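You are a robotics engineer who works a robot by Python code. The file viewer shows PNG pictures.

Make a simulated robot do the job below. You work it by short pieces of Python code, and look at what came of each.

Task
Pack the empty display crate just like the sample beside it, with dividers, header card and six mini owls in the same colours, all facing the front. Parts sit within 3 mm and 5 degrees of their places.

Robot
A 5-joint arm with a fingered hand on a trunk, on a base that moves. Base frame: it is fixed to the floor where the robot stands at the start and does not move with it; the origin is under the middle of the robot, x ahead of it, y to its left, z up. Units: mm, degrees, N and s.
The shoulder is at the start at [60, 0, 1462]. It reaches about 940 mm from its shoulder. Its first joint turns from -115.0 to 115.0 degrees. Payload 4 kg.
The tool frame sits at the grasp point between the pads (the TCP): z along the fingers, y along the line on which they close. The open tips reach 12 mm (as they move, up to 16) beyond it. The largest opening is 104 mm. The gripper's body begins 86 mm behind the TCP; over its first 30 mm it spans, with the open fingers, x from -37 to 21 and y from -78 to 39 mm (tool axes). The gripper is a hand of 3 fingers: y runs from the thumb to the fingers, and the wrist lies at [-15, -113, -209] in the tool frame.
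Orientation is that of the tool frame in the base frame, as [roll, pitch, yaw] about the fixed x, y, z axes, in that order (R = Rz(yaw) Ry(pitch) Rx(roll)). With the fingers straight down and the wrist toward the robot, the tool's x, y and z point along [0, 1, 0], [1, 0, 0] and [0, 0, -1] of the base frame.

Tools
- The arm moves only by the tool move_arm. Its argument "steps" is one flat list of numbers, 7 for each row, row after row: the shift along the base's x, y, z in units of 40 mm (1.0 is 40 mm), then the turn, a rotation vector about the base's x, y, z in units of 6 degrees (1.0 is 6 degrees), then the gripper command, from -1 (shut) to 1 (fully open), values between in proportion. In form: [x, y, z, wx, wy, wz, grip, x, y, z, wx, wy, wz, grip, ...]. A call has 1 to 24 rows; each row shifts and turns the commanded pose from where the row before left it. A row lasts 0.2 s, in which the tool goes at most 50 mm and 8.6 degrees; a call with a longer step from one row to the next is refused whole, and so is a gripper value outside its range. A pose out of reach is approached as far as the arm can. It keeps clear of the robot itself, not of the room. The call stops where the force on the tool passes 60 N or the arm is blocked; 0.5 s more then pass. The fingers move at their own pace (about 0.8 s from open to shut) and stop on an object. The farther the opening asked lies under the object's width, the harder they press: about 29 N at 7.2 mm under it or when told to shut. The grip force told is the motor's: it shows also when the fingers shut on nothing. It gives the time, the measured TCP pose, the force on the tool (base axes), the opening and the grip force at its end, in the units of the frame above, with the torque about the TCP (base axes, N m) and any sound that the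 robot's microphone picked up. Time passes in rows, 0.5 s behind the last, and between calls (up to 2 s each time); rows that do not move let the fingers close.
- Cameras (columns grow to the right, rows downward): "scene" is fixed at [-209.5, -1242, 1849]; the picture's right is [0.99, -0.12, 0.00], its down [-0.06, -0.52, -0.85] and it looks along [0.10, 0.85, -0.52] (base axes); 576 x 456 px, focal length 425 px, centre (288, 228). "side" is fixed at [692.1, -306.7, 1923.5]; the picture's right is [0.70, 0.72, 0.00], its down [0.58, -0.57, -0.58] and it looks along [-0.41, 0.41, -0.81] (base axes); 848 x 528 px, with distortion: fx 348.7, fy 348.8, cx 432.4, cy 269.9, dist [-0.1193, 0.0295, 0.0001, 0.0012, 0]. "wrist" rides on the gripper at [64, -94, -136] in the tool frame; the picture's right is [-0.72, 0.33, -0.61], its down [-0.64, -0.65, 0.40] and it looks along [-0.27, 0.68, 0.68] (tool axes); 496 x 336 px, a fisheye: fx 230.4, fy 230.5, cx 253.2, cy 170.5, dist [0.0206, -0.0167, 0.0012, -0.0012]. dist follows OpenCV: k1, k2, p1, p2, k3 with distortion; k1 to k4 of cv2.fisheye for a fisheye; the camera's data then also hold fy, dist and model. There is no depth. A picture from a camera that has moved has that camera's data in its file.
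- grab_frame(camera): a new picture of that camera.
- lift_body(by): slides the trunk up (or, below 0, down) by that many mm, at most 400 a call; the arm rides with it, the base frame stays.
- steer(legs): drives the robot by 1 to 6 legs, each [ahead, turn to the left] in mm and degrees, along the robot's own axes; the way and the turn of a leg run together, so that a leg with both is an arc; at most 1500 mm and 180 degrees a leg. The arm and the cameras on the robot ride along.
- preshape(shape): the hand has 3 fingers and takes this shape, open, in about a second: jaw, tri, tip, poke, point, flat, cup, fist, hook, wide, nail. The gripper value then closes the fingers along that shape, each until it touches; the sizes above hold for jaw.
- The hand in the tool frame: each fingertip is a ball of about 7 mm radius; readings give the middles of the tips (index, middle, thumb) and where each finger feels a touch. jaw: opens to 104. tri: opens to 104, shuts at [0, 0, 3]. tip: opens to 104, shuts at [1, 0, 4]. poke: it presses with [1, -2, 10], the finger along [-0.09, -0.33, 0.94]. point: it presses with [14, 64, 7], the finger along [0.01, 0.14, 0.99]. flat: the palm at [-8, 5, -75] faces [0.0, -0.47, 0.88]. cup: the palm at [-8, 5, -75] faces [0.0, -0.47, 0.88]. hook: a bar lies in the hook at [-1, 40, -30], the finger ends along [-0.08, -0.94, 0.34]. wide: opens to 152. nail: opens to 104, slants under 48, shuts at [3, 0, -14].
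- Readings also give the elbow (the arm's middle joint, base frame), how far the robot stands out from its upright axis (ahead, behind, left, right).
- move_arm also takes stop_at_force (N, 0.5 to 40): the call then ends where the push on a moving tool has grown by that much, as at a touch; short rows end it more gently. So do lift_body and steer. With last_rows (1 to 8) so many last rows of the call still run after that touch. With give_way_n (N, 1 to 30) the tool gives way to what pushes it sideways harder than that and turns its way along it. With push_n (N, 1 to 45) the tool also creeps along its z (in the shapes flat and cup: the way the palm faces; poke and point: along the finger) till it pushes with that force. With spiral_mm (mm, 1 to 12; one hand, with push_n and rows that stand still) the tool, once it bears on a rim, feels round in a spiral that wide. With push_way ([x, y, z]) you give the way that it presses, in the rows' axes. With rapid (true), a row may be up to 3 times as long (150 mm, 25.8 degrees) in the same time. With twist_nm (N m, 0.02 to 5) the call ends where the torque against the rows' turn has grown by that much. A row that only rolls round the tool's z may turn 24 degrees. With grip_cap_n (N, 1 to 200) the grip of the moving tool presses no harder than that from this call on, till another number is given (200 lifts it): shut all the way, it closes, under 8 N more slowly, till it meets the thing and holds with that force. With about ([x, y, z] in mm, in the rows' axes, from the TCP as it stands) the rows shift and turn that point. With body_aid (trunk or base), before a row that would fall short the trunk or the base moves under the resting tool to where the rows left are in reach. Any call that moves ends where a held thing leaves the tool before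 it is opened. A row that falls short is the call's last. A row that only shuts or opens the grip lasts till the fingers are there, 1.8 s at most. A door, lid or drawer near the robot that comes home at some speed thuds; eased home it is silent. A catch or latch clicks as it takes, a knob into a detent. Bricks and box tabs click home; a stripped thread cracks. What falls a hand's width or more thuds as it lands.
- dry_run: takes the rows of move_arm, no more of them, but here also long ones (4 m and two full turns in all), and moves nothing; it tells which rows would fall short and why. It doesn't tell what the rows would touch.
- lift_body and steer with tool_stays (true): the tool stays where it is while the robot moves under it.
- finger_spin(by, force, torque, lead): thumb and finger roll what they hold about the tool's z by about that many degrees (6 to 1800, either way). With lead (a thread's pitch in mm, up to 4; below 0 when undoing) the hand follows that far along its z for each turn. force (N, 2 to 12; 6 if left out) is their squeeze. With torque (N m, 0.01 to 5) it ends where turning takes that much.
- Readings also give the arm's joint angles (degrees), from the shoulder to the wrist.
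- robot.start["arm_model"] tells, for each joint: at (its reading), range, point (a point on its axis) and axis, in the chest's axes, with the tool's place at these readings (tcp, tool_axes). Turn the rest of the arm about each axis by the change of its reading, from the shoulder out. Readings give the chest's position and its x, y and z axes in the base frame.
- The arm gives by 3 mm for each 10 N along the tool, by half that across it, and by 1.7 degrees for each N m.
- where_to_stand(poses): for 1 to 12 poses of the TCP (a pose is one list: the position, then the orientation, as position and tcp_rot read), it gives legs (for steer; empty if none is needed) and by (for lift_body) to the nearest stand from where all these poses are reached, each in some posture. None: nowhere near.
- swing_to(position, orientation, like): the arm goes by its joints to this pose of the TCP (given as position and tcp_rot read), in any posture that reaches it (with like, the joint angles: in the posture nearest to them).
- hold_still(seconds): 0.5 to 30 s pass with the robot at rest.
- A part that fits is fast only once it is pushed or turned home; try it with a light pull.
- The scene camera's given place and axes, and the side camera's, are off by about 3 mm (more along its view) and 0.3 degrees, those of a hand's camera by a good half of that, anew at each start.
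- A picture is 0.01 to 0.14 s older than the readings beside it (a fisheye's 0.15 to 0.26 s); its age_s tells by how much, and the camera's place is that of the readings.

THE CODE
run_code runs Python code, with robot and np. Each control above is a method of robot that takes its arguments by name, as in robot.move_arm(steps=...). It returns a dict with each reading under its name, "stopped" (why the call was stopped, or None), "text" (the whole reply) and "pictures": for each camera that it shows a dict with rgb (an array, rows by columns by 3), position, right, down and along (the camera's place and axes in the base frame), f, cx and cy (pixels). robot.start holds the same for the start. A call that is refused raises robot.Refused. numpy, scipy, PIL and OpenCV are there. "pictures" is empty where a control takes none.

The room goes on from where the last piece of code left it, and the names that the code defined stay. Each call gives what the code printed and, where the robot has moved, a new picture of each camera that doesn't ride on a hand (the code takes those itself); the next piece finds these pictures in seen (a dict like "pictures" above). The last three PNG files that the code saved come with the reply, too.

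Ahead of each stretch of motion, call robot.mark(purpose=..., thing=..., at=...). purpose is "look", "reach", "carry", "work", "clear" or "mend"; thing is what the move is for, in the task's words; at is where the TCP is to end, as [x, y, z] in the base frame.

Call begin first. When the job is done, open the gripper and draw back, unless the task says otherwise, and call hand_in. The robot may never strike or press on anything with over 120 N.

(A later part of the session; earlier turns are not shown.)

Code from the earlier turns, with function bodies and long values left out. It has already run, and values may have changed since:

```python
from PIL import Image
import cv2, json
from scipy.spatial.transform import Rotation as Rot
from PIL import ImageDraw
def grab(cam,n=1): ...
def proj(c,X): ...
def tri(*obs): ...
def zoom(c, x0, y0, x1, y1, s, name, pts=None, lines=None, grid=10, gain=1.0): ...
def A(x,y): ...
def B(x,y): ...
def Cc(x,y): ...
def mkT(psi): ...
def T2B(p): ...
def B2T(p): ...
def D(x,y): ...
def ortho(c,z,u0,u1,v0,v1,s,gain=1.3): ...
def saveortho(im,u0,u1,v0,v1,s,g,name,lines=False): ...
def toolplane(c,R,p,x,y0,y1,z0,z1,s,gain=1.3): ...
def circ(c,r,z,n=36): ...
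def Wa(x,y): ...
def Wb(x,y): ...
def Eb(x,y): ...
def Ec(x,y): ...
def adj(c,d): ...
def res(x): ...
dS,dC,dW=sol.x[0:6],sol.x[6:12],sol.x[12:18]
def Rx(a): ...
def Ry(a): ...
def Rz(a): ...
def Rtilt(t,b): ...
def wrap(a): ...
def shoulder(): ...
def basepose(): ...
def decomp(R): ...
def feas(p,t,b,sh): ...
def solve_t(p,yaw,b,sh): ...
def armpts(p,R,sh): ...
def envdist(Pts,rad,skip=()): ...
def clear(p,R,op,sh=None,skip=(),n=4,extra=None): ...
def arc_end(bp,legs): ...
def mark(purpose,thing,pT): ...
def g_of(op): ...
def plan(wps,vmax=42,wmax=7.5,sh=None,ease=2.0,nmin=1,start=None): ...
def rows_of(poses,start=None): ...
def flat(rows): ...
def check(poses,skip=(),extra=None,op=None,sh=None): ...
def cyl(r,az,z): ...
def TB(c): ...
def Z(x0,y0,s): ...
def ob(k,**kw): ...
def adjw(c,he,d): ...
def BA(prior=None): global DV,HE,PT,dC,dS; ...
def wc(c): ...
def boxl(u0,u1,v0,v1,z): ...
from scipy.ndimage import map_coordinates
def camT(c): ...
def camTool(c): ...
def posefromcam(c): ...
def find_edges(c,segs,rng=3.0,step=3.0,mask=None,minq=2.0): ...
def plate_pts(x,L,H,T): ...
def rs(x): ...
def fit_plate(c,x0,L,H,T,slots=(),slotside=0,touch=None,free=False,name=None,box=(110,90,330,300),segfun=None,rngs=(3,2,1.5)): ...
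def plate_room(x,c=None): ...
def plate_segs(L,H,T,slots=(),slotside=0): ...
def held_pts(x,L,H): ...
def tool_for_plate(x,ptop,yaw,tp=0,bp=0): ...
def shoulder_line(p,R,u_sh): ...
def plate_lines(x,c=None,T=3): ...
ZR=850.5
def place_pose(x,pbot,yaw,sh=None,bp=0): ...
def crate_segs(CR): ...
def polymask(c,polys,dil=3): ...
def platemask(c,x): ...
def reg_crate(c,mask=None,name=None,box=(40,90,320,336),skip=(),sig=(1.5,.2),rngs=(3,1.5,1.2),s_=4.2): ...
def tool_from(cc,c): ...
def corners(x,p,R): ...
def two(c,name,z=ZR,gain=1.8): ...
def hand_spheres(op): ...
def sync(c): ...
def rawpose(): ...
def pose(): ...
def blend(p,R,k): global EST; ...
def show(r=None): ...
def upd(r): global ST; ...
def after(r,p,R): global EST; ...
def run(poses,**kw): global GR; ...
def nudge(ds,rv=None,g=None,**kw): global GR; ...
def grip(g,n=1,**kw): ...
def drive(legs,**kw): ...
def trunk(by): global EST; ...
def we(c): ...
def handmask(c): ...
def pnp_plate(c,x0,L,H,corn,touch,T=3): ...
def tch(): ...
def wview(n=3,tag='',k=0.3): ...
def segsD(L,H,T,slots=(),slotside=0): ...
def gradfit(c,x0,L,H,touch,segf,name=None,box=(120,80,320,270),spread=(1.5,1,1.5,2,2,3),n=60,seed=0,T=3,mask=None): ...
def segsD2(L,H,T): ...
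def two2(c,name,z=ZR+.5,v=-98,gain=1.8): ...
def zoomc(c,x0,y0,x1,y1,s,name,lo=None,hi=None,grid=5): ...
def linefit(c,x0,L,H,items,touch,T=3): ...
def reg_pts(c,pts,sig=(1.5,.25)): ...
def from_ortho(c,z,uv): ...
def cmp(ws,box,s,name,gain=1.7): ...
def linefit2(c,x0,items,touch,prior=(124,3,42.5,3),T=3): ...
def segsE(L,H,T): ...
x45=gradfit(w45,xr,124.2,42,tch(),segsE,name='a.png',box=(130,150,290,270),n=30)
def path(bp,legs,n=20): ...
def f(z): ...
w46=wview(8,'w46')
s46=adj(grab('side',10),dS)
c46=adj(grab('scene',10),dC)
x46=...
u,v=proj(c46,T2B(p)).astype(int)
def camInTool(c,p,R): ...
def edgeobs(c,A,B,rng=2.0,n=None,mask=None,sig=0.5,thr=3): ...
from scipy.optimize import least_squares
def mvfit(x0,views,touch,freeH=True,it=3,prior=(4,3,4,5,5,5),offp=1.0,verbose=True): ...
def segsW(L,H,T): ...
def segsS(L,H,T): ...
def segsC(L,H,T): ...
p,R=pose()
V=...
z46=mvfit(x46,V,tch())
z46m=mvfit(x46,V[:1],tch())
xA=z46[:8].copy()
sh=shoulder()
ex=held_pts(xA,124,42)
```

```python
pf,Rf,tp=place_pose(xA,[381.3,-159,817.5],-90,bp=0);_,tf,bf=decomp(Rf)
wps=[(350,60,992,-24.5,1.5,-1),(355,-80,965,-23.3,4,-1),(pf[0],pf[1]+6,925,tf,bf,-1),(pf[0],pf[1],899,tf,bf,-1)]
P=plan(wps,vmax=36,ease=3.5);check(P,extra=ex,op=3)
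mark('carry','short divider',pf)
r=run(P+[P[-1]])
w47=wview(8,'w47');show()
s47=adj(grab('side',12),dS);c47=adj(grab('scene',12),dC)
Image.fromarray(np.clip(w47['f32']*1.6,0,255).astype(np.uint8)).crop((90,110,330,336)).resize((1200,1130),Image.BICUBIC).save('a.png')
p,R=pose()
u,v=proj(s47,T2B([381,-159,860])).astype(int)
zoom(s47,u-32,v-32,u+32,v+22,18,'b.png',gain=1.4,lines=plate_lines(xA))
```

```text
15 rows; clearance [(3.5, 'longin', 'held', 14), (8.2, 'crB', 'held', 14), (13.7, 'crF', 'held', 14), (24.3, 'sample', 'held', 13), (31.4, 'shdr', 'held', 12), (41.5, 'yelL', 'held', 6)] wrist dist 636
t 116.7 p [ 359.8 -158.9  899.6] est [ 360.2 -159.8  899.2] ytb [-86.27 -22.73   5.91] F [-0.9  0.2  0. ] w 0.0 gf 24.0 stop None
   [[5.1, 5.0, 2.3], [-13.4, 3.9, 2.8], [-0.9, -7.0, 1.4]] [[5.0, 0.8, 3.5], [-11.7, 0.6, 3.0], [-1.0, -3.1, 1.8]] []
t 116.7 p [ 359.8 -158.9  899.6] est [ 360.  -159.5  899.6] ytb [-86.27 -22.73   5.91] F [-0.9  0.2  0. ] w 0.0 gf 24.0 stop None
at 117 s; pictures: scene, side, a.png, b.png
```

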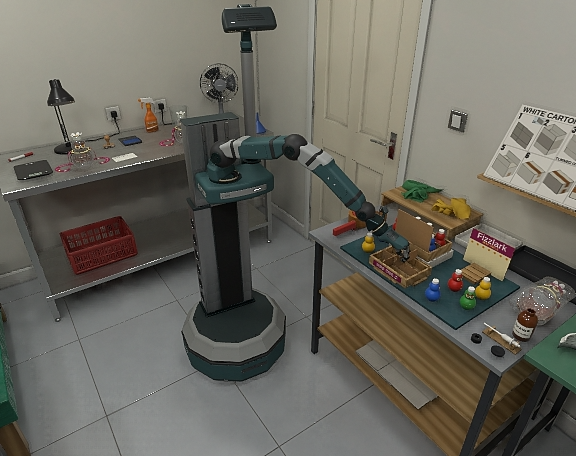

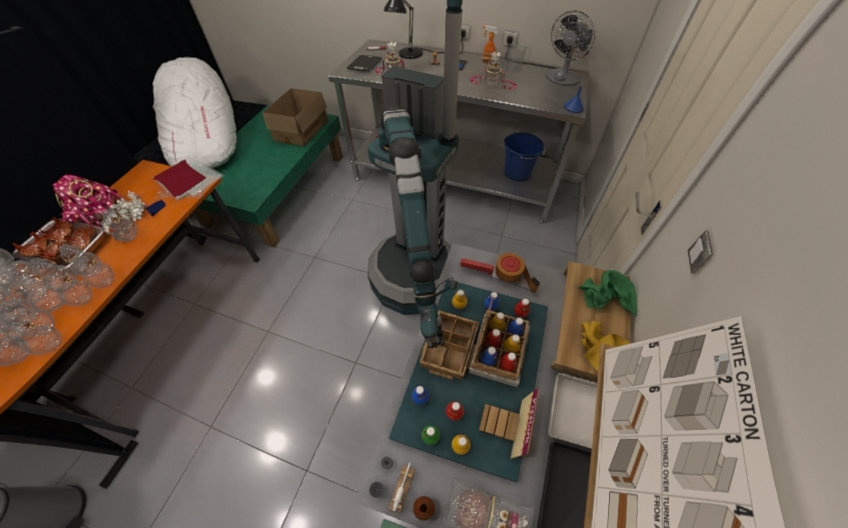

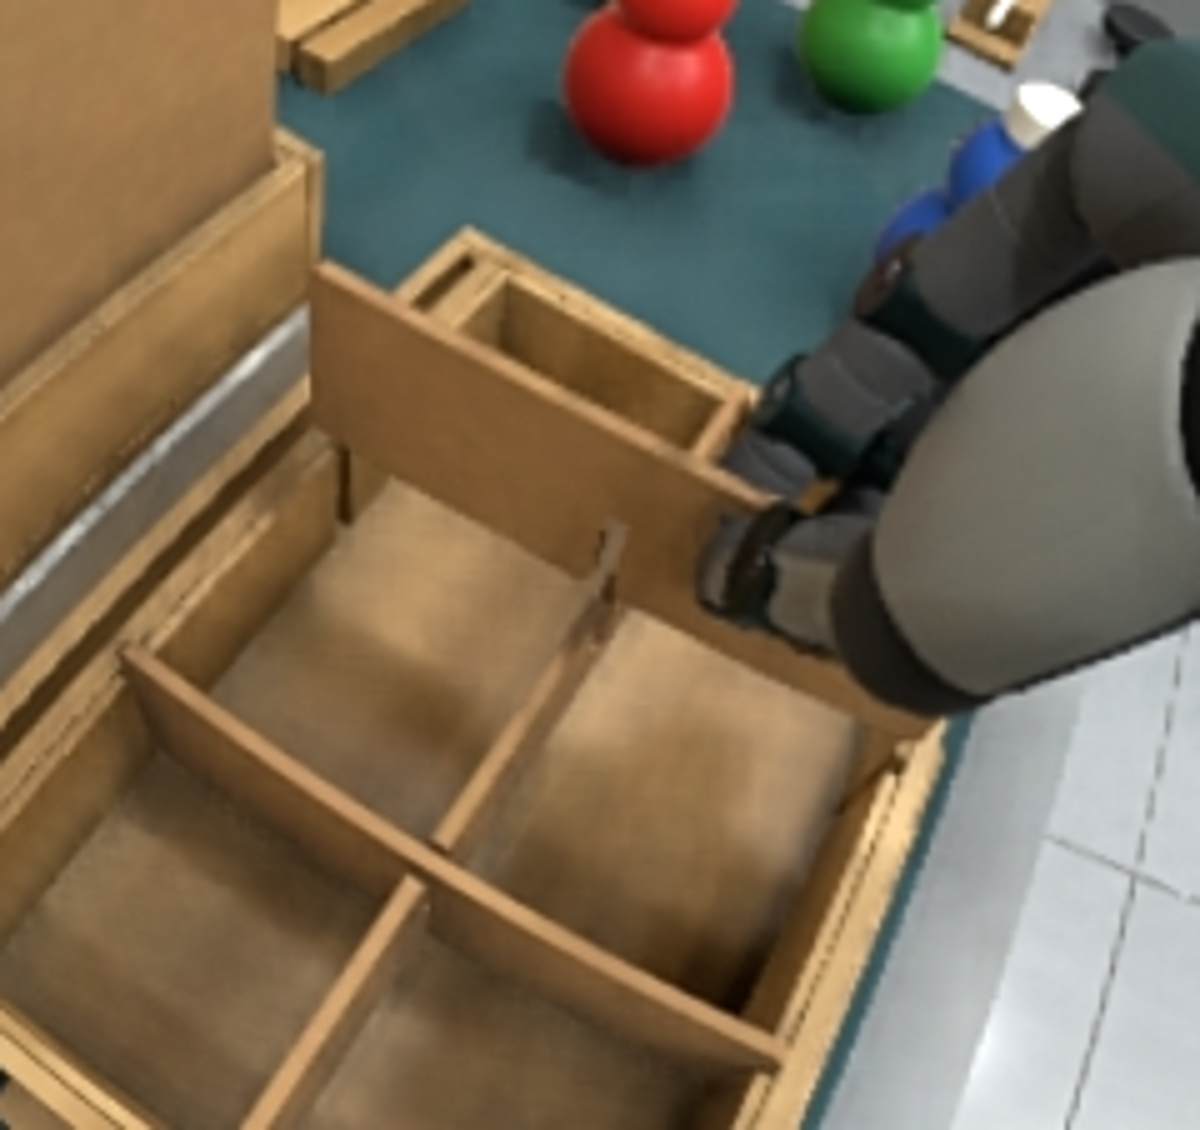

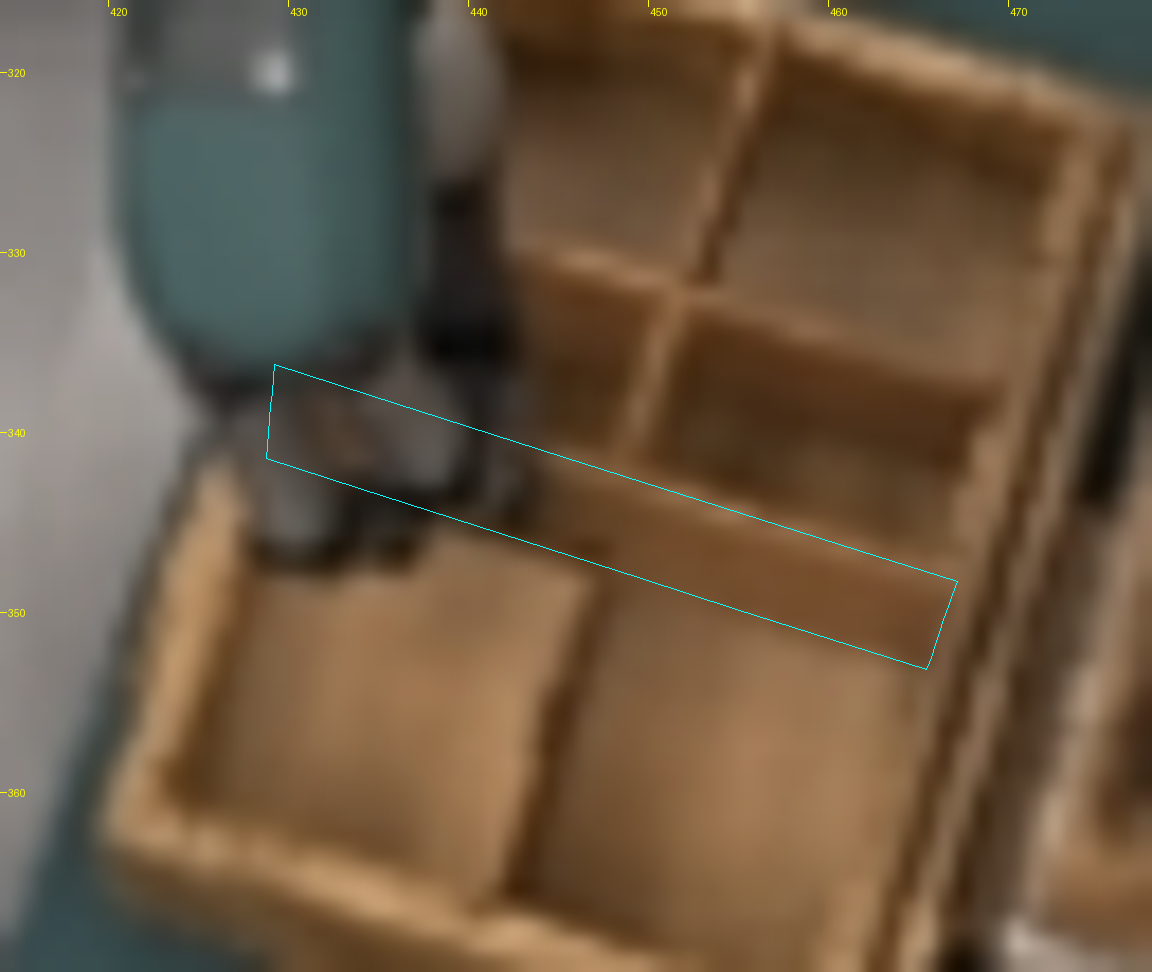

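```python
p,R=pose()
def segsS2(L,H,T):
    c=7
    return [((L/2-c,T/2,0),(0,T/2,0)),((L/2-c,T/2,H),(9,T/2,H)),((-9,T/2,H),(-22,T/2,H))]
z47m=mvfit(xA,[(camTool(w47),segsW,handmask(w47),None,.5)],tch(),freeH=False,prior=(1,1,1,1,1,1))
z47=mvfit(xA,[(camTool(w47),segsW,handmask(w47),None,.5),(camInTool(s47,p,R),segsS2,None,[0,0],.25)],tch(),freeH=False,prior=(1,1,1,1,1,1),offp=.3)
for z in(xA,z47m,z47): print(corners(z,p,R).round(1)[:2].tolist(),np.round(decomp(plate_room(z)[1]),2))
def crate_lines(vg=-159):
    g=2.25;L_=[]
    for u0,u1 in((441.7,444.8),(320.8,317.8)):
        L_.append([T2B(q) for q in[(u0,-36,ZR),(u0,-96.3+g,ZR),(u1,-96.3+g,ZR),(u1,-96.3-g,ZR),(u0,-96.3-g,ZR),(u0,vg+g,ZR),(u1,vg+g,ZR),(u1,vg-g,ZR),(u0,vg-g,ZR),(u0,-219.6,ZR)]])
        L_.append([T2B((u0,vg+g,ZR)),T2B((u0,vg+g,817.5))]);L_.append([T2B((u0,vg-g,ZR)),T2B((u0,vg-g,817.5))])
    for d in(-1.5,1.5):
        L_.append([T2B((321,-96.3+d,859.5)),T2B((441,-96.3+d,859.5))]);L_.append([T2B((381+d,-38,859.5)),T2B((381+d,-218,859.5))])
    L_.append([T2B((312.4,-28,ZR)),T2B((312.4,-227.7,ZR)),T2B((458.3,-227.7,ZR)),T2B((458.3,-28,ZR))])
    return L_
d=we(w47);d['rgb']=np.clip(w47['f32']*1.7,0,255).astype(np.uint8)
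zoom(d,100,145,290,336,6,'a.png',lines=crate_lines(),grid=10)
two2(we(w47),'b.png',z=ZR,v=-159)
```

```text
z [ 23.34   0.93   1.85   5.46 -24.68   3.7  124.    42.     0.     0.  ]
   0 [(77, 0.03, 0.25), (78, -0.05, 0.08), (25, 0.05, 0.3), (49, -0.02, 0.24), (59, -0.02, 0.21)]
z [ 2.273e+01 -8.000e-02  9.000e-02  4.980e+00 -2.399e+01  3.200e+00
  1.240e+02  4.201e+01 -0.000e+00  0.000e+00 -7.000e-02  2.500e-01]
   0 [(77, 0.04, 0.2), (79, -0.0, 0.09), (25, 0.07, 0.28), (50, -0.07, 0.28), (59, -0.08, 0.22)]
   1 [(17, -0.45, 0.41), (13, 0.43, 0.09), (4, 0.08, 0.08)]
[[443.0, -158.3, 862.4], [319.1, -158.3, 867.8]] [-9.00e+01  2.52e+00 -1.00e-02]
[[442.8, -157.0, 862.9], [318.8, -159.4, 867.1]] [-8.891e+01  1.920e+00 -7.000e-02]
[[442.0, -155.9, 864.9], [318.0, -159.2, 867.6]] [-88.47   1.25   0.48]
at 117 s; pictures: a.png, b.png
```

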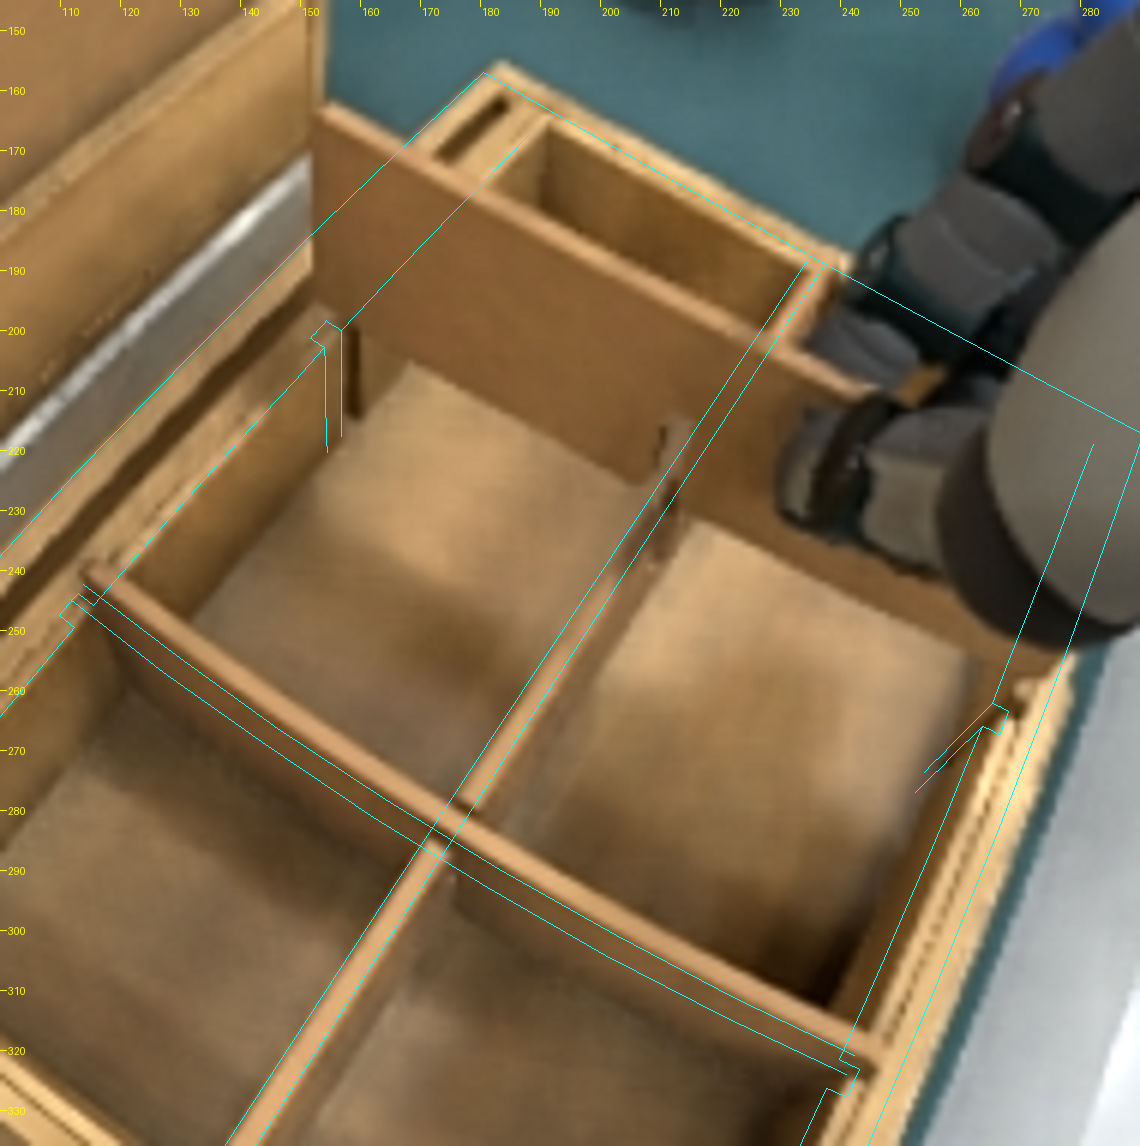

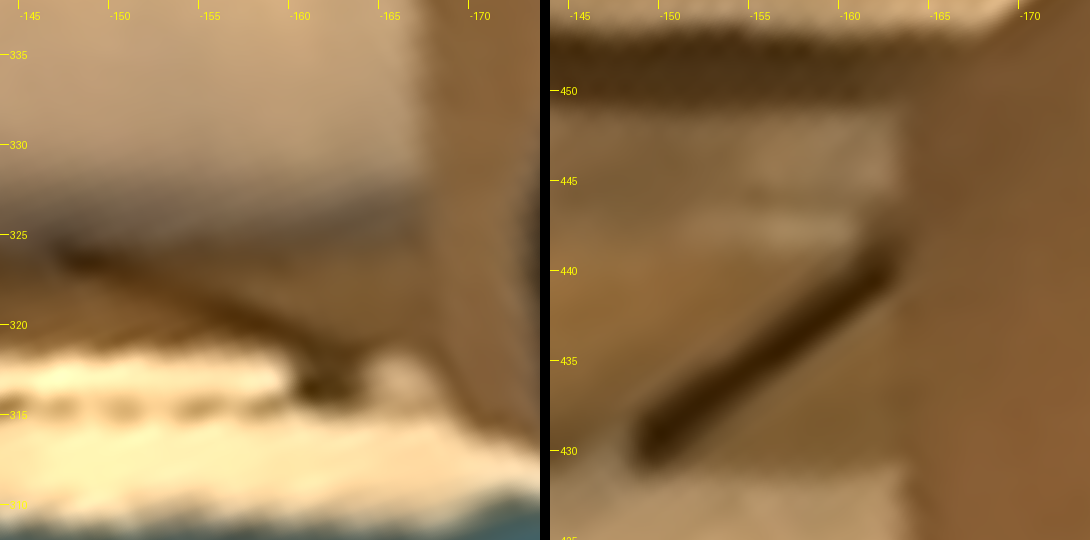

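```python
CM=dict(uF=312.4,uFi=320.8,uBi=441.7,uS0=450.,uS1=454.,uB=458.3,vL=-28.,vLi=-36.,vRi=-219.6,vR=-227.7,g1=-96.3,g2=-159.,gw=4.5,zr=850.5,zf=817.5,zd=859.5,ul=381.,vs2=-96.3)
def csegs(m,which):
    zr,zd,zf=m['zr'],m['zd'],m['zf'];h=m['gw']/2
    U=lambda u,z,a,b:((u,a,z),(u,b,z));Vv=lambda v,z,a,b:((a,v,z),(b,v,z))
    D=dict(
     s2a=Vv(m['vs2']+1.5,zd,326,375),s2b=Vv(m['vs2']+1.5,zd,388,437),s2c=Vv(m['vs2']-1.5,zd,326,375),s2d=Vv(m['vs2']-1.5,zd,388,437),
     la=U(m['ul']+1.5,zd,-72,-90),lb=U(m['ul']+1.5,zd,-104,-150),lc=U(m['ul']-1.5,zd,-72,-90),ld=U(m['ul']-1.5,zd,-104,-150),
     bi=U(m['uBi'],zr,-108,-135),s0=U(m['uS0'],zr,-80,-155),s1=U(m['uS1'],zr,-80,-155),bo=U(m['uB'],zr,-80,-155),s0r=U(m['uS0'],zr,-205,-216),
     fi=U(m['uFi'],zr,-105,-152),fo=U(m['uF'],zr,-100,-160),
     ro=Vv(m['vR'],zr,392,454),ri=Vv(m['vRi'],zr,395,438),
     gr=((m['uBi'],m['g2']-h,zr-5),(m['uBi'],m['g2']-h,zf+5)),
     fl=U(m['uBi'],zf,-110,-150),cr=((m['uBi'],m['vRi'],zr-3),(m['uBi'],m['vRi'],zr-16)))
    return {k:D[k] for k in which} if which else D
def movedcam(c,d):
    "shift (table axes) and turn (deg, about the camera's own place)"
    c=dict(c);c['position']=c['position']+T2B(d[:3]);Rm=Rot.from_rotvec(np.radians(T2B(d[3:]))).as_matrix()
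    for k in('right','down','along'): c[k]=Rm@c[k]
    return c
def regcrate(c,m,which=None,d0=np.zeros(6),free=(),pr=(3,3,3,.5,.5,.5),prm=.6,it=3):
    z=np.r_[d0,[m[k] for k in free]]
    def M(z): mm=dict(m);mm.update(dict(zip(free,z[6:])));return mm
    for k in range(it):
        cc=movedcam(c,z[:6]);obs=[];S_=csegs(M(z),which);names=list(S_)
        for i,nm in enumerate(names):
            a,b=S_[nm]
            for s,uv,nn,g in edgeobs(cc,T2B(a),T2B(b),rng=1.2 if k==0 else .9,n=14): obs.append((i,s,*uv,*nn))
        O=np.array(obs)
        def res(z,raw=False):
            A=np.array(list(csegs(M(z),which).values()),float);ii=O[:,0].astype(int);X=A[ii,0]+O[:,1:2]*(A[ii,1]-A[ii,0])
            r=((proj(movedcam(c,z[:6]),T2B(X))-O[:,2:4])*O[:,4:6]).sum(1)
            return r if raw else np.r_[r/.6,z[:6]/np.array(pr),(z[6:]-[m[k] for k in free])/prm]
        z=least_squares(res,z,loss='soft_l1',f_scale=1.5).x
    r=res(z,True);print('d',z[:6].round(2),{k:round(v,1) for k,v in zip(free,z[6:])})
    print({nm:(round(float(np.median(r[O[:,0]==i])),2),round(float(r[O[:,0]==i].std()),2)) for i,nm in enumerate(names) if (O[:,0]==i).any()})
    return z[:6],M(z)
d47,m47=regcrate(we(w47),CM,d0=np.array([1.5,2.7,0,0,0,0]))
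d47b,m47b=regcrate(we(w47),CM,d0=d47,free=('ul','vs2','uS0','uS1','uB','uF','g2','zf','vRi','vR'))
d=movedcam(we(w47),d47b);d['rgb']=np.clip(w47['f32']*1.7,0,255).astype(np.uint8)
zoom(d,100,145,290,336,6,'a.png',lines=[[T2B(a),T2B(b)] for a,b in csegs(m47b,None).values()],grid=10)
two2(movedcam(we(w47),d47b),'b.png',z=ZR,v=-159)
```

```text
d [-2.45  4.45 -4.86 -0.57 -1.06  0.42] {}
{'s2a': (0.12, 0.1), 's2b': (-0.25, 0.08), 's2c': (0.14, 0.08), 's2d': (-0.23, 0.08), 'la': (0.05, 0.11), 'lb': (0.07, 0.31), 'lc': (0.08, 0.06), 'ld': (0.22, 0.26), 'bi': (-0.16, 0.14), 's0': (-0.53, 0.16), 's1': (-0.07, 0.21), 'bo': (0.15, 0.11), 's0r': (-0.02, 0.05), 'fi': (0.1, 0.11), 'fo': (-0.64, 0.16), 'ro': (-0.06, 0.19), 'ri': (0.1, 0.14), 'gr': (-0.09, 0.16), 'fl': (0.24, 0.1), 'cr': (-0.19, 0.41)}
d [ 0.88  2.44 -2.92 -0.05 -0.12  0.38] {'ul': np.float64(381.6), 'vs2': np.float64(-97.0), 'uS0': np.float64(449.6), 'uS1': np.float64(454.0), 'uB': np.float64(458.5), 'uF': np.float64(311.5), 'g2': np.float64(-159.2), 'zf': np.float64(817.5), 'vRi': np.float64(-219.2), 'vR': np.float64(-227.4)}
{'s2a': (0.06, 0.06), 's2b': (-0.07, 0.07), 's2c': (0.05, 0.05), 's2d': (-0.04, 0.07), 'la': (0.05, 0.09), 'lb': (-0.03, 0.27), 'lc': (0.01, 0.06), 'ld': (0.07, 0.42), 'bi': (-0.01, 0.14), 's0': (-0.03, 0.09), 's1': (0.01, 0.15), 'bo': (0.02, 0.05), 's0r': (0.04, 0.06), 'fi': (-0.03, 0.12), 'fo': (-0.07, 0.19), 'ro': (0.05, 0.11), 'ri': (0.0, 0.09), 'gr': (-0.01, 0.17), 'fl': (-0.02, 0.09), 'cr': (0.03, 0.43)}
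at 117 s; pictures: a.png, b.png
```

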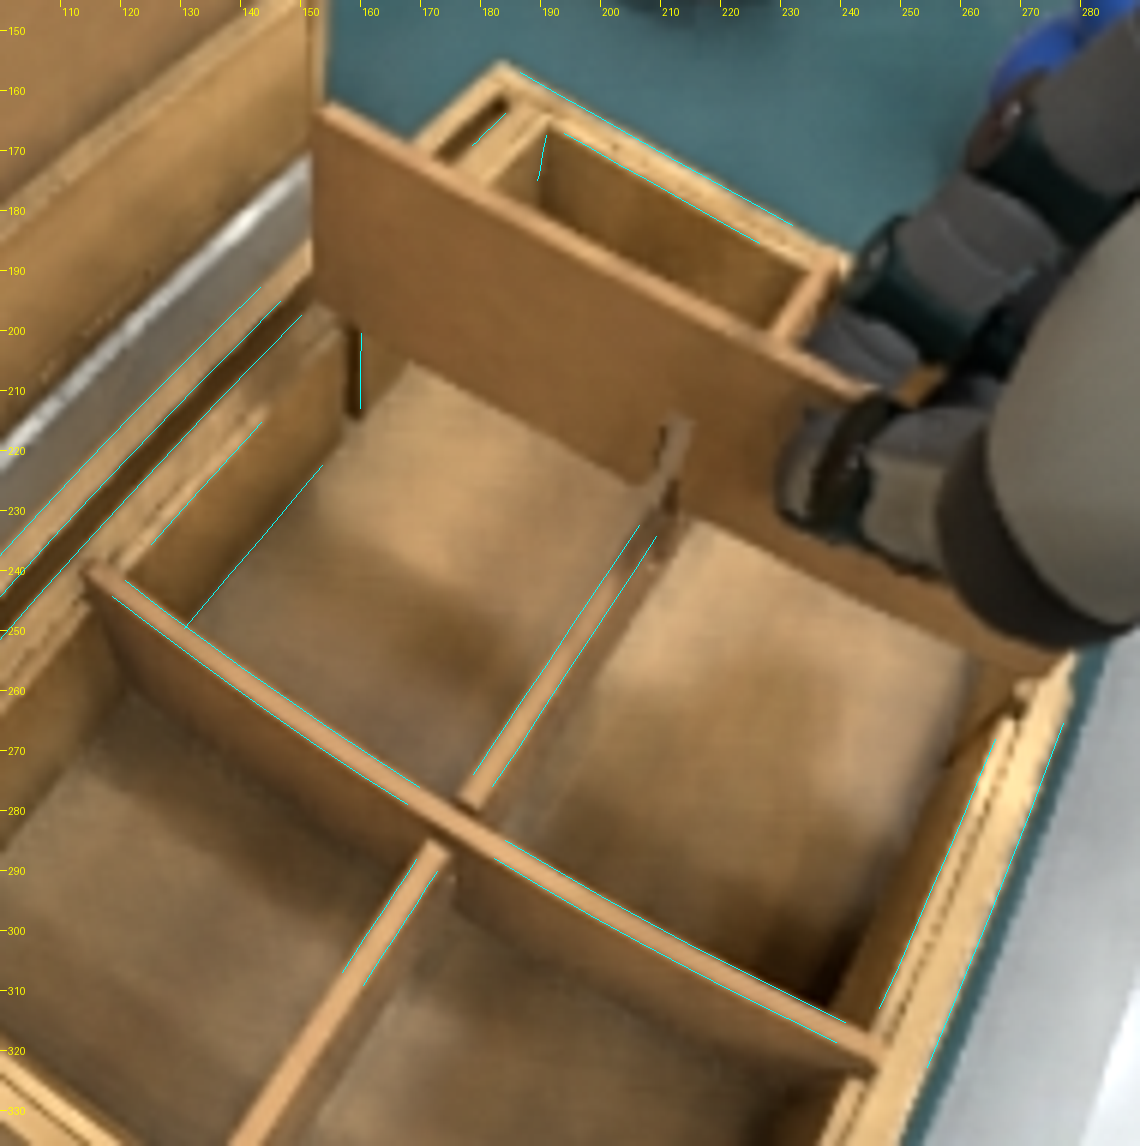

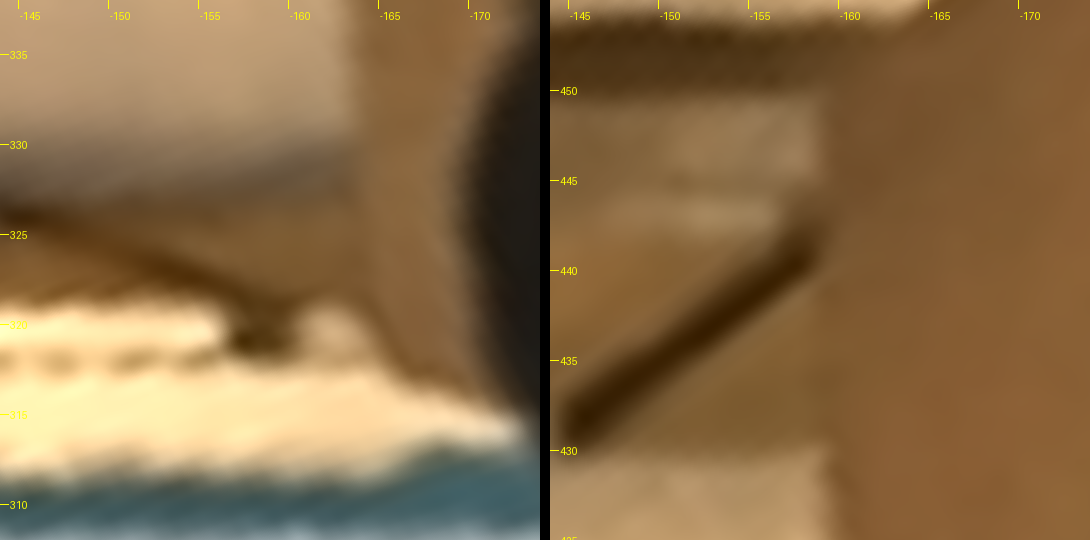

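```python
def regpose(c,d):
    "tool pose implied by the registered camera"
    p,R=c['pose'];cp=B2T(we(c)['position']);Rm=Rot.from_rotvec(np.radians(d[3:])).as_matrix()
    return cp+d[:3]+Rm@(p-cp),Rm@R
pr_,Rr=regpose(w47,d47b);print(pr_.round(1),pose()[0].round(1))
for z in(xA,z47m): print(corners(z,pr_,Rr).round(1).tolist())
def prof(c,A,B,off,dirv=(0,1,0),n=40):
    X=np.linspace(A,B,n)[None]+np.asarray(off)[:,None,None]*np.array(dirv);uv=(proj(c,T2B(X))-.5).astype(np.float32)
    return cv2.remap(c['f32'],uv[...,0],uv[...,1],cv2.INTER_CUBIC).mean(1)
import matplotlib;matplotlib.use('Agg');import matplotlib.pyplot as plt
off=np.arange(-30,14,.25);fig,ax=plt.subplots(2,1,figsize=(11,9))
cn=corners(xA,pr_,Rr);top=lambda s:cn[3]+s*(cn[2]-cn[3])
for a,b in((.55,.72),(.75,.93)):
    ax[0].plot(off,prof(s47,top(a),top(b),off).mean(1),label=str((a,b)))
    ax[1].plot(off,prof(s47,np.array([319+124*a,-97,859.5]),np.array([319+124*b,-97,859.5]),off).mean(1))
for a_ in ax: a_.grid();a_.set_xticks(range(-30,14,2))
ax[0].legend();fig.savefig('a.png')
sp=B2T(s47['position']);print(sp,(sp[1]-cn[0][1])/(sp[2]-cn[0][2]))
```

```text
[ 361.9 -157.2  896.8] [ 360.  -159.5  899.6]
[[444.9, -155.5, 859.7], [321.0, -156.3, 864.9], [446.7, -155.4, 901.7], [322.8, -156.2, 906.9]]
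[[444.7, -154.2, 860.2], [320.8, -157.4, 864.1], [446.0, -154.2, 902.2], [322.1, -157.3, 906.1]]
Traceback (most recent call last):
  File "code92", line 11, in <module>
    import matplotlib;matplotlib.use('Agg');import matplotlib.pyplot as plt
    ^^^^^^^^^^^^^^^^^
ModuleNotFoundError: No module named 'matplotlib'
at 117 s; pictures: none, as the robot has not moved
```

```python
def plot(xs,Ys,name,W=1100,H=420,step=2):
    I=Image.new('RGB',(W,H*len(Ys)),'white');d=ImageDraw.Draw(I);X=lambda x:(x-xs[0])/(xs[-1]-xs[0])*(W-20)+10
    for j,ys in enumerate(Ys):
        lo=min(y.min() for y in ys);hi=max(y.max() for y in ys)
        for x in np.arange(np.ceil(xs[0]/step)*step,xs[-1],step): d.line([(X(x),j*H),(X(x),j*H+H-14)],fill=(215,215,215));d.text((X(x)-6,j*H+H-13),'%g'%x,fill=0)
        for y,col in zip(ys,('red','blue','green','black')): d.line([(X(x),j*H+H-20-(v-lo)/(hi-lo)*(H-30)) for x,v in zip(xs,y)],fill=col,width=2)
    I.save(name)
off=np.arange(-30,14,.25)
cn=corners(xA,pr_,Rr);top=lambda s:cn[3]+s*(cn[2]-cn[3]);sg=((.57,.72),(.75,.93))
plot(off,[[prof(s47,top(a),top(b),off).mean(1) for a,b in sg],[prof(s47,np.array([319+124*a,-97,859.5]),np.array([319+124*b,-97,859.5]),off).mean(1) for a,b in sg]],'a.png')
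sp=B2T(s47['position']);print(sp,(sp[1]-cn[0][1])/(sp[2]-cn[0][2]),(sp[1]+97)/(sp[2]-840))
```

```text
[ 470.37446467 -592.78384604 1922.81036397] -0.41135993146360916 -0.45786765857855904
at 117 s; pictures: a.png
```

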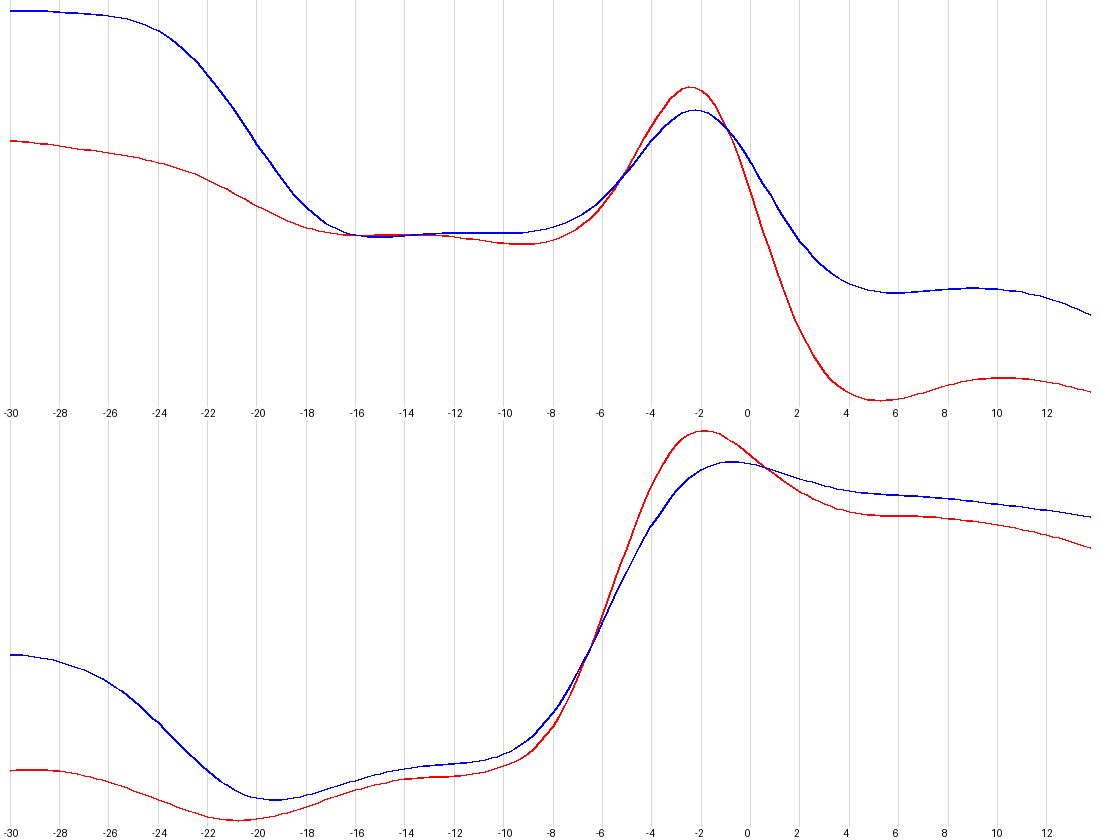

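```python
r=nudge([[-1.0,-3.2,-1.5],[-0.5,-1.4,-3.5],[0,0,0],[0,0,0]],rv=[(-0.3,0),(-0.2,0),(0,0),(0,0)],stop_at_force=3)
FREE=('ul','vs2')
def look(tag,dprev,xprev,box=(140,180,185,220),box2=(245,240,290,280)):
    w=wview(8,tag);d,m=regcrate(we(w),m47b,d0=dprev,free=FREE,prm=.4)
    z=mvfit(xprev,[(camTool(w),segsW,handmask(w),None,.5)],tch(),freeH=False,prior=(.7,.7,.7,.7,.7,.7))[:8]
    p_,R_=regpose(w,d);cn=corners(z,p_,R_);print('TCP',p_.round(1),'far',cn[0].round(1),'near',cn[1].round(1),'mid',((cn[0]+cn[1])/2).round(1),'top',cn[2].round(1),cn[3].round(1))
    c=movedcam(we(w),d);c['rgb']=np.clip(w['f32']*1.8,0,255).astype(np.uint8)
    zoom(c,*box,20,'t1.png',grid=5);zoom(c,*box2,20,'t2.png',grid=5)
    I1=Image.open('t1.png');I2=Image.open('t2.png');I=Image.new('RGB',(I1.width+I2.width+10,I1.height));I.paste(I1,(0,0));I.paste(I2,(I1.width+10,0))
    import os;os.remove('t1.png');os.remove('t2.png');I.save('a.png');two2(c,'b.png',z=ZR,v=-159)
    return w,d,z
w48,d48,z48=look('w48',d47b,z47m[:8])
```

```text
t 118.3 p [ 359.2 -163.   894.4] est [ 358.7 -163.8  894.6] ytb [-86.73 -23.14   6.17] F [0.6 0.8 0. ] w 0.0 gf 24.1 stop None
   [[5.1, 5.0, 2.3], [-13.4, 3.9, 2.8], [-0.9, -7.0, 1.4]] [[5.6, 0.0, 2.9], [-11.6, -0.2, 3.2], [-1.5, -2.8, 1.1]] ['mean force: [-0.19, -0.23, -0.25]']
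d [ 1.01  1.18 -2.86 -0.11 -0.01  0.52] {'ul': np.float64(381.6), 'vs2': np.float64(-97.4)}
{'s2a': (0.06, 0.07), 's2b': (-0.08, 0.08), 's2c': (0.02, 0.06), 's2d': (-0.07, 0.07), 'la': (0.02, 0.08), 'lb': (-0.07, 0.21), 'lc': (0.01, 0.08), 'ld': (-0.0, 0.25), 'bi': (-0.08, 0.1), 's0': (-0.03, 0.08), 's1': (0.1, 0.15), 'bo': (0.05, 0.05), 's0r': (-0.01, 0.06), 'fi': (0.01, 0.09), 'fo': (-0.03, 0.16), 'ro': (-0.01, 0.1), 'ri': (-0.01, 0.09), 'gr': (-0.07, 0.06), 'fl': (-0.03, 0.2), 'cr': (0.04, 0.43)}
z [ 23.05   0.84   1.66   5.49 -24.34   3.44 124.    42.     0.    -0.  ]
   0 [(77, 0.03, 0.22), (78, -0.03, 0.08), (25, 0.11, 0.38), (55, 0.0, 0.34), (59, 0.01, 0.16)]
TCP [ 361.  -162.8  892.1] far [ 444.  -160.1  856.5] near [ 320.1 -163.   858.9] mid [ 382.  -161.6  857.7] top [ 444.8 -160.   898.5] [ 320.9 -162.8  900.9]
at 118 s; pictures: scene, side, a.png, b.png
```

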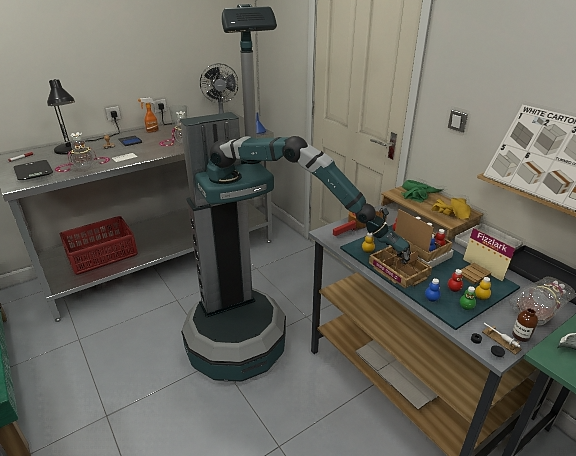

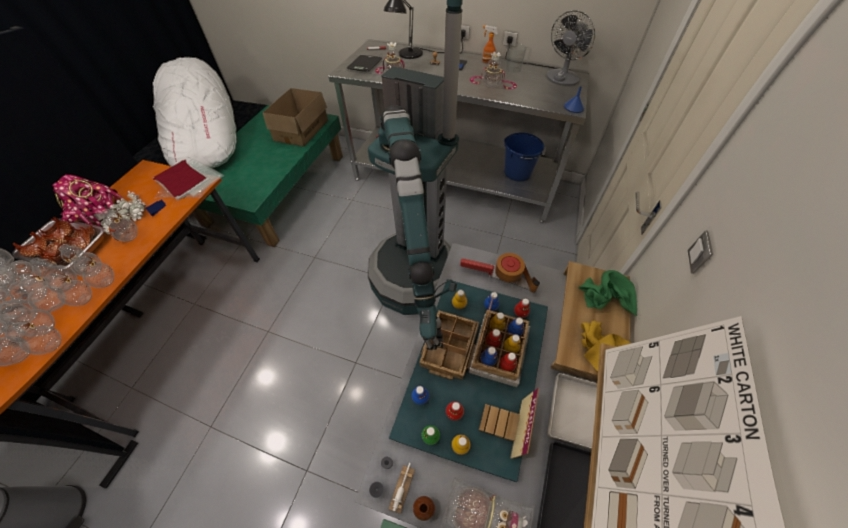

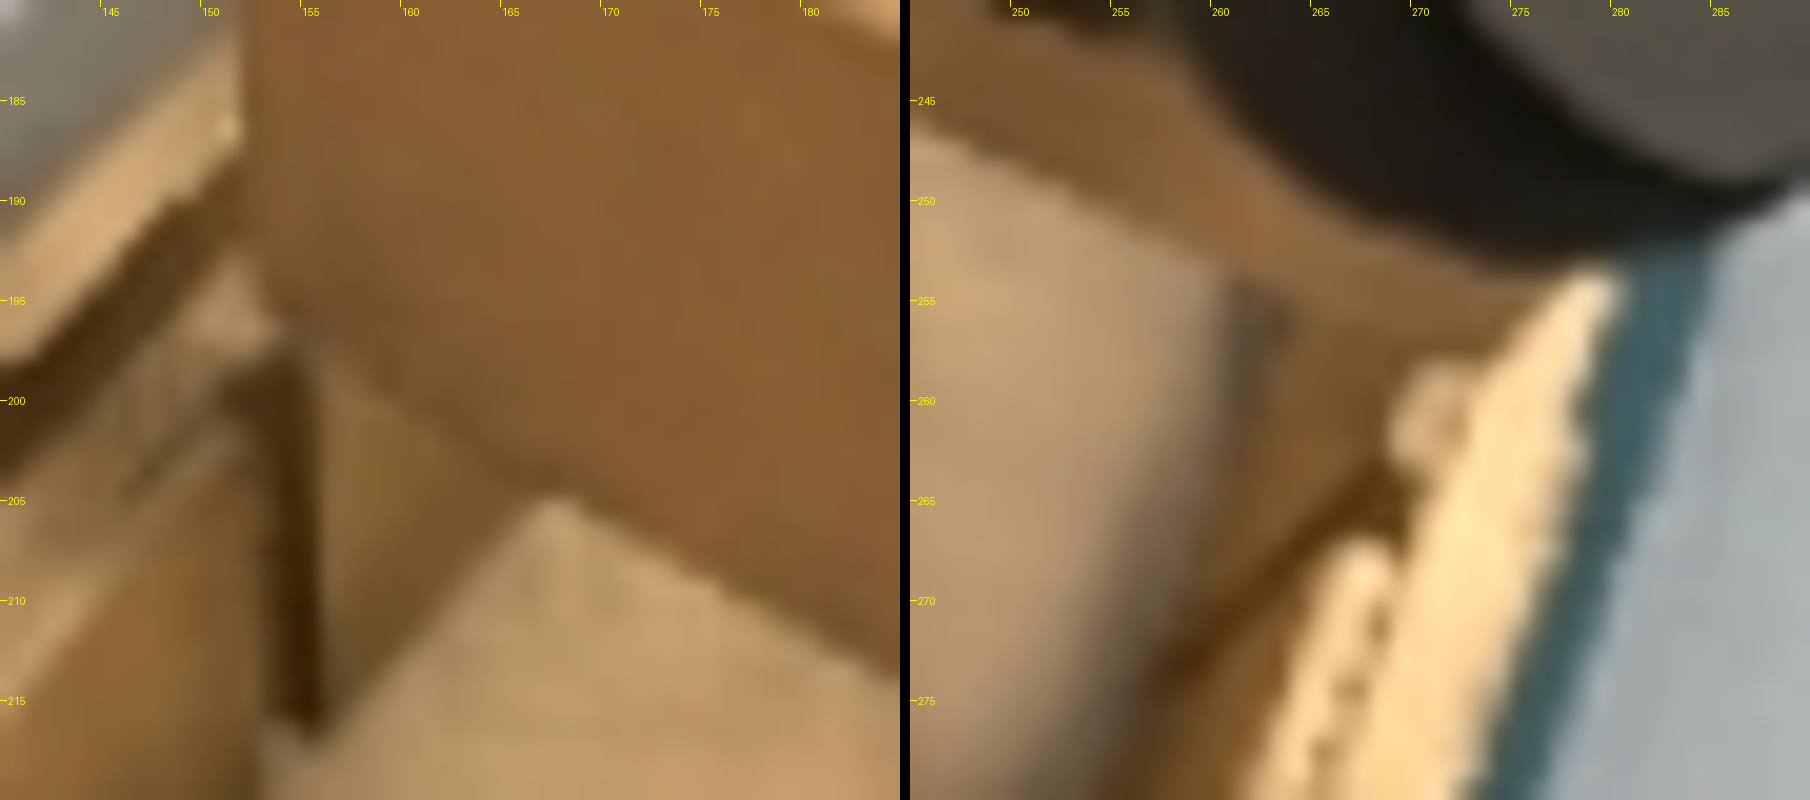

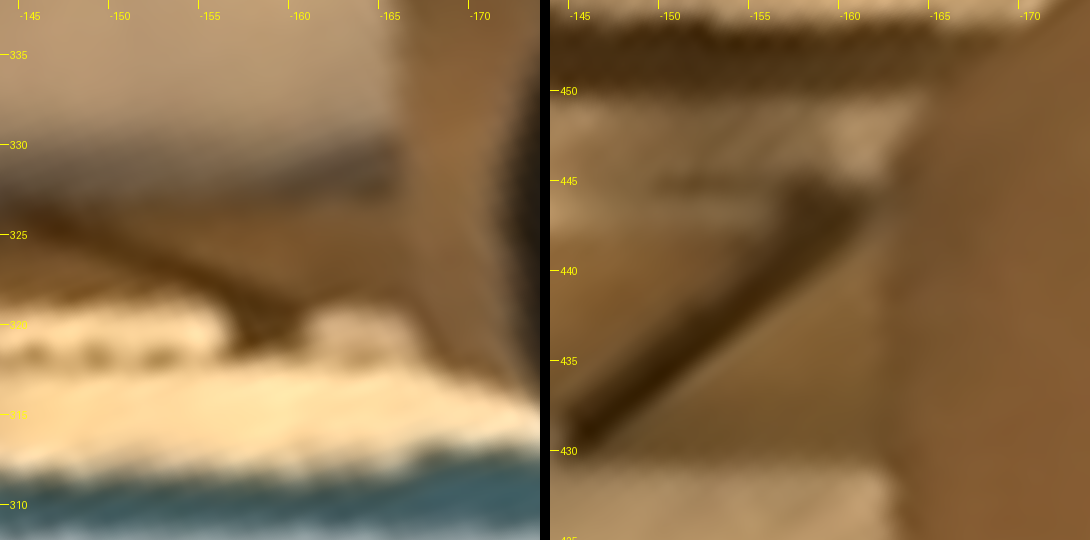

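```python
def solve_move(w,d,z,vf,vn,um,zm,db=0,fixt=None):
    p_,R_=regpose(w,d);p,R=pose();_,t,b=decomp(R);sh=shoulder();R0=feas(p,t,b,sh)[0]
    def C(q):
        R2=feas(p+q[:3],t+q[3],b+db,sh)[0];return corners(z,p_+q[:3],R2@R0.T@R_)
    def f(q):
        c=C(q);return [c[0][1]-vf,(c[1][1]-vn) if fixt is None else q[3]-fixt,(c[0][0]+c[1][0])/2-um,(c[0][2]+c[1][2])/2-zm]
    q=least_squares(f,np.zeros(4),diff_step=None,x_scale=1).x;print('move',q.round(2),C(q)[:2].round(1).tolist());return q
q=solve_move(w48,d48,z48,-159.2,-158.7,381.5,853.7)
r=nudge([q[:3]*[.7,.7,.4],q[:3]*[.3,.3,.6],[0,0,0],[0,0,0]],rv=[(q[3]*.7,0),(q[3]*.3,0),(0,0),(0,0)],stop_at_force=3)
w49,d49,z49=look('w49',d48,z48)
```

```text
move [-1.66  3.14 -4.7  -1.87] [[443.5, -159.2, 854.5], [319.5, -158.7, 852.9]]
t 119.3 p [ 358.  -160.5  889.6] est [ 357.5 -160.6  890. ] ytb [-88.69 -25.05   5.98] F [0.9 0.6 0.2] w 0.0 gf 23.9 stop None
   [[5.1, 5.0, 2.3], [-13.4, 3.9, 2.8], [-0.9, -7.0, 1.4]] [[5.4, 0.9, 3.0], [-12.0, -0.5, 3.3], [-1.9, -3.0, 1.4]] ['mean force: [-0.43, -0.33, -0.39]']
d [ 1.81  1.49 -2.69  0.   -0.09  0.4 ] {'ul': np.float64(381.7), 'vs2': np.float64(-97.1)}
{'s2a': (0.1, 0.06), 's2b': (-0.07, 0.07), 's2c': (0.02, 0.07), 's2d': (-0.04, 0.09), 'la': (0.01, 0.08), 'lb': (-0.02, 0.19), 'lc': (0.01, 0.08), 'ld': (0.02, 0.18), 'bi': (-0.0, 0.11), 's0': (-0.05, 0.05), 's1': (0.02, 0.11), 'bo': (0.06, 0.06), 's0r': (-0.01, 0.09), 'fi': (0.12, 0.07), 'fo': (-0.12, 0.14), 'ro': (0.06, 0.09), 'ri': (-0.08, 0.11), 'gr': (0.08, 0.07), 'fl': (0.0, 0.14), 'cr': (-0.16, 0.27)}
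z [ 23.1    0.76   1.63   5.4  -24.36   3.42 124.    42.    -0.    -0.  ]
   0 [(74, 0.03, 0.21), (78, -0.02, 0.08), (23, 0.06, 0.36), (55, 0.0, 0.34), (59, -0.01, 0.13)]
TCP [ 360.2 -158.8  887.4] far [ 444.4 -158.4  854.6] near [ 320.4 -157.6  852.9] mid [ 382.4 -158.   853.8] top [ 443.8 -158.4  896.6] [ 319.8 -157.6  894.9]
at 119 s; pictures: scene, side, a.png, b.png
```

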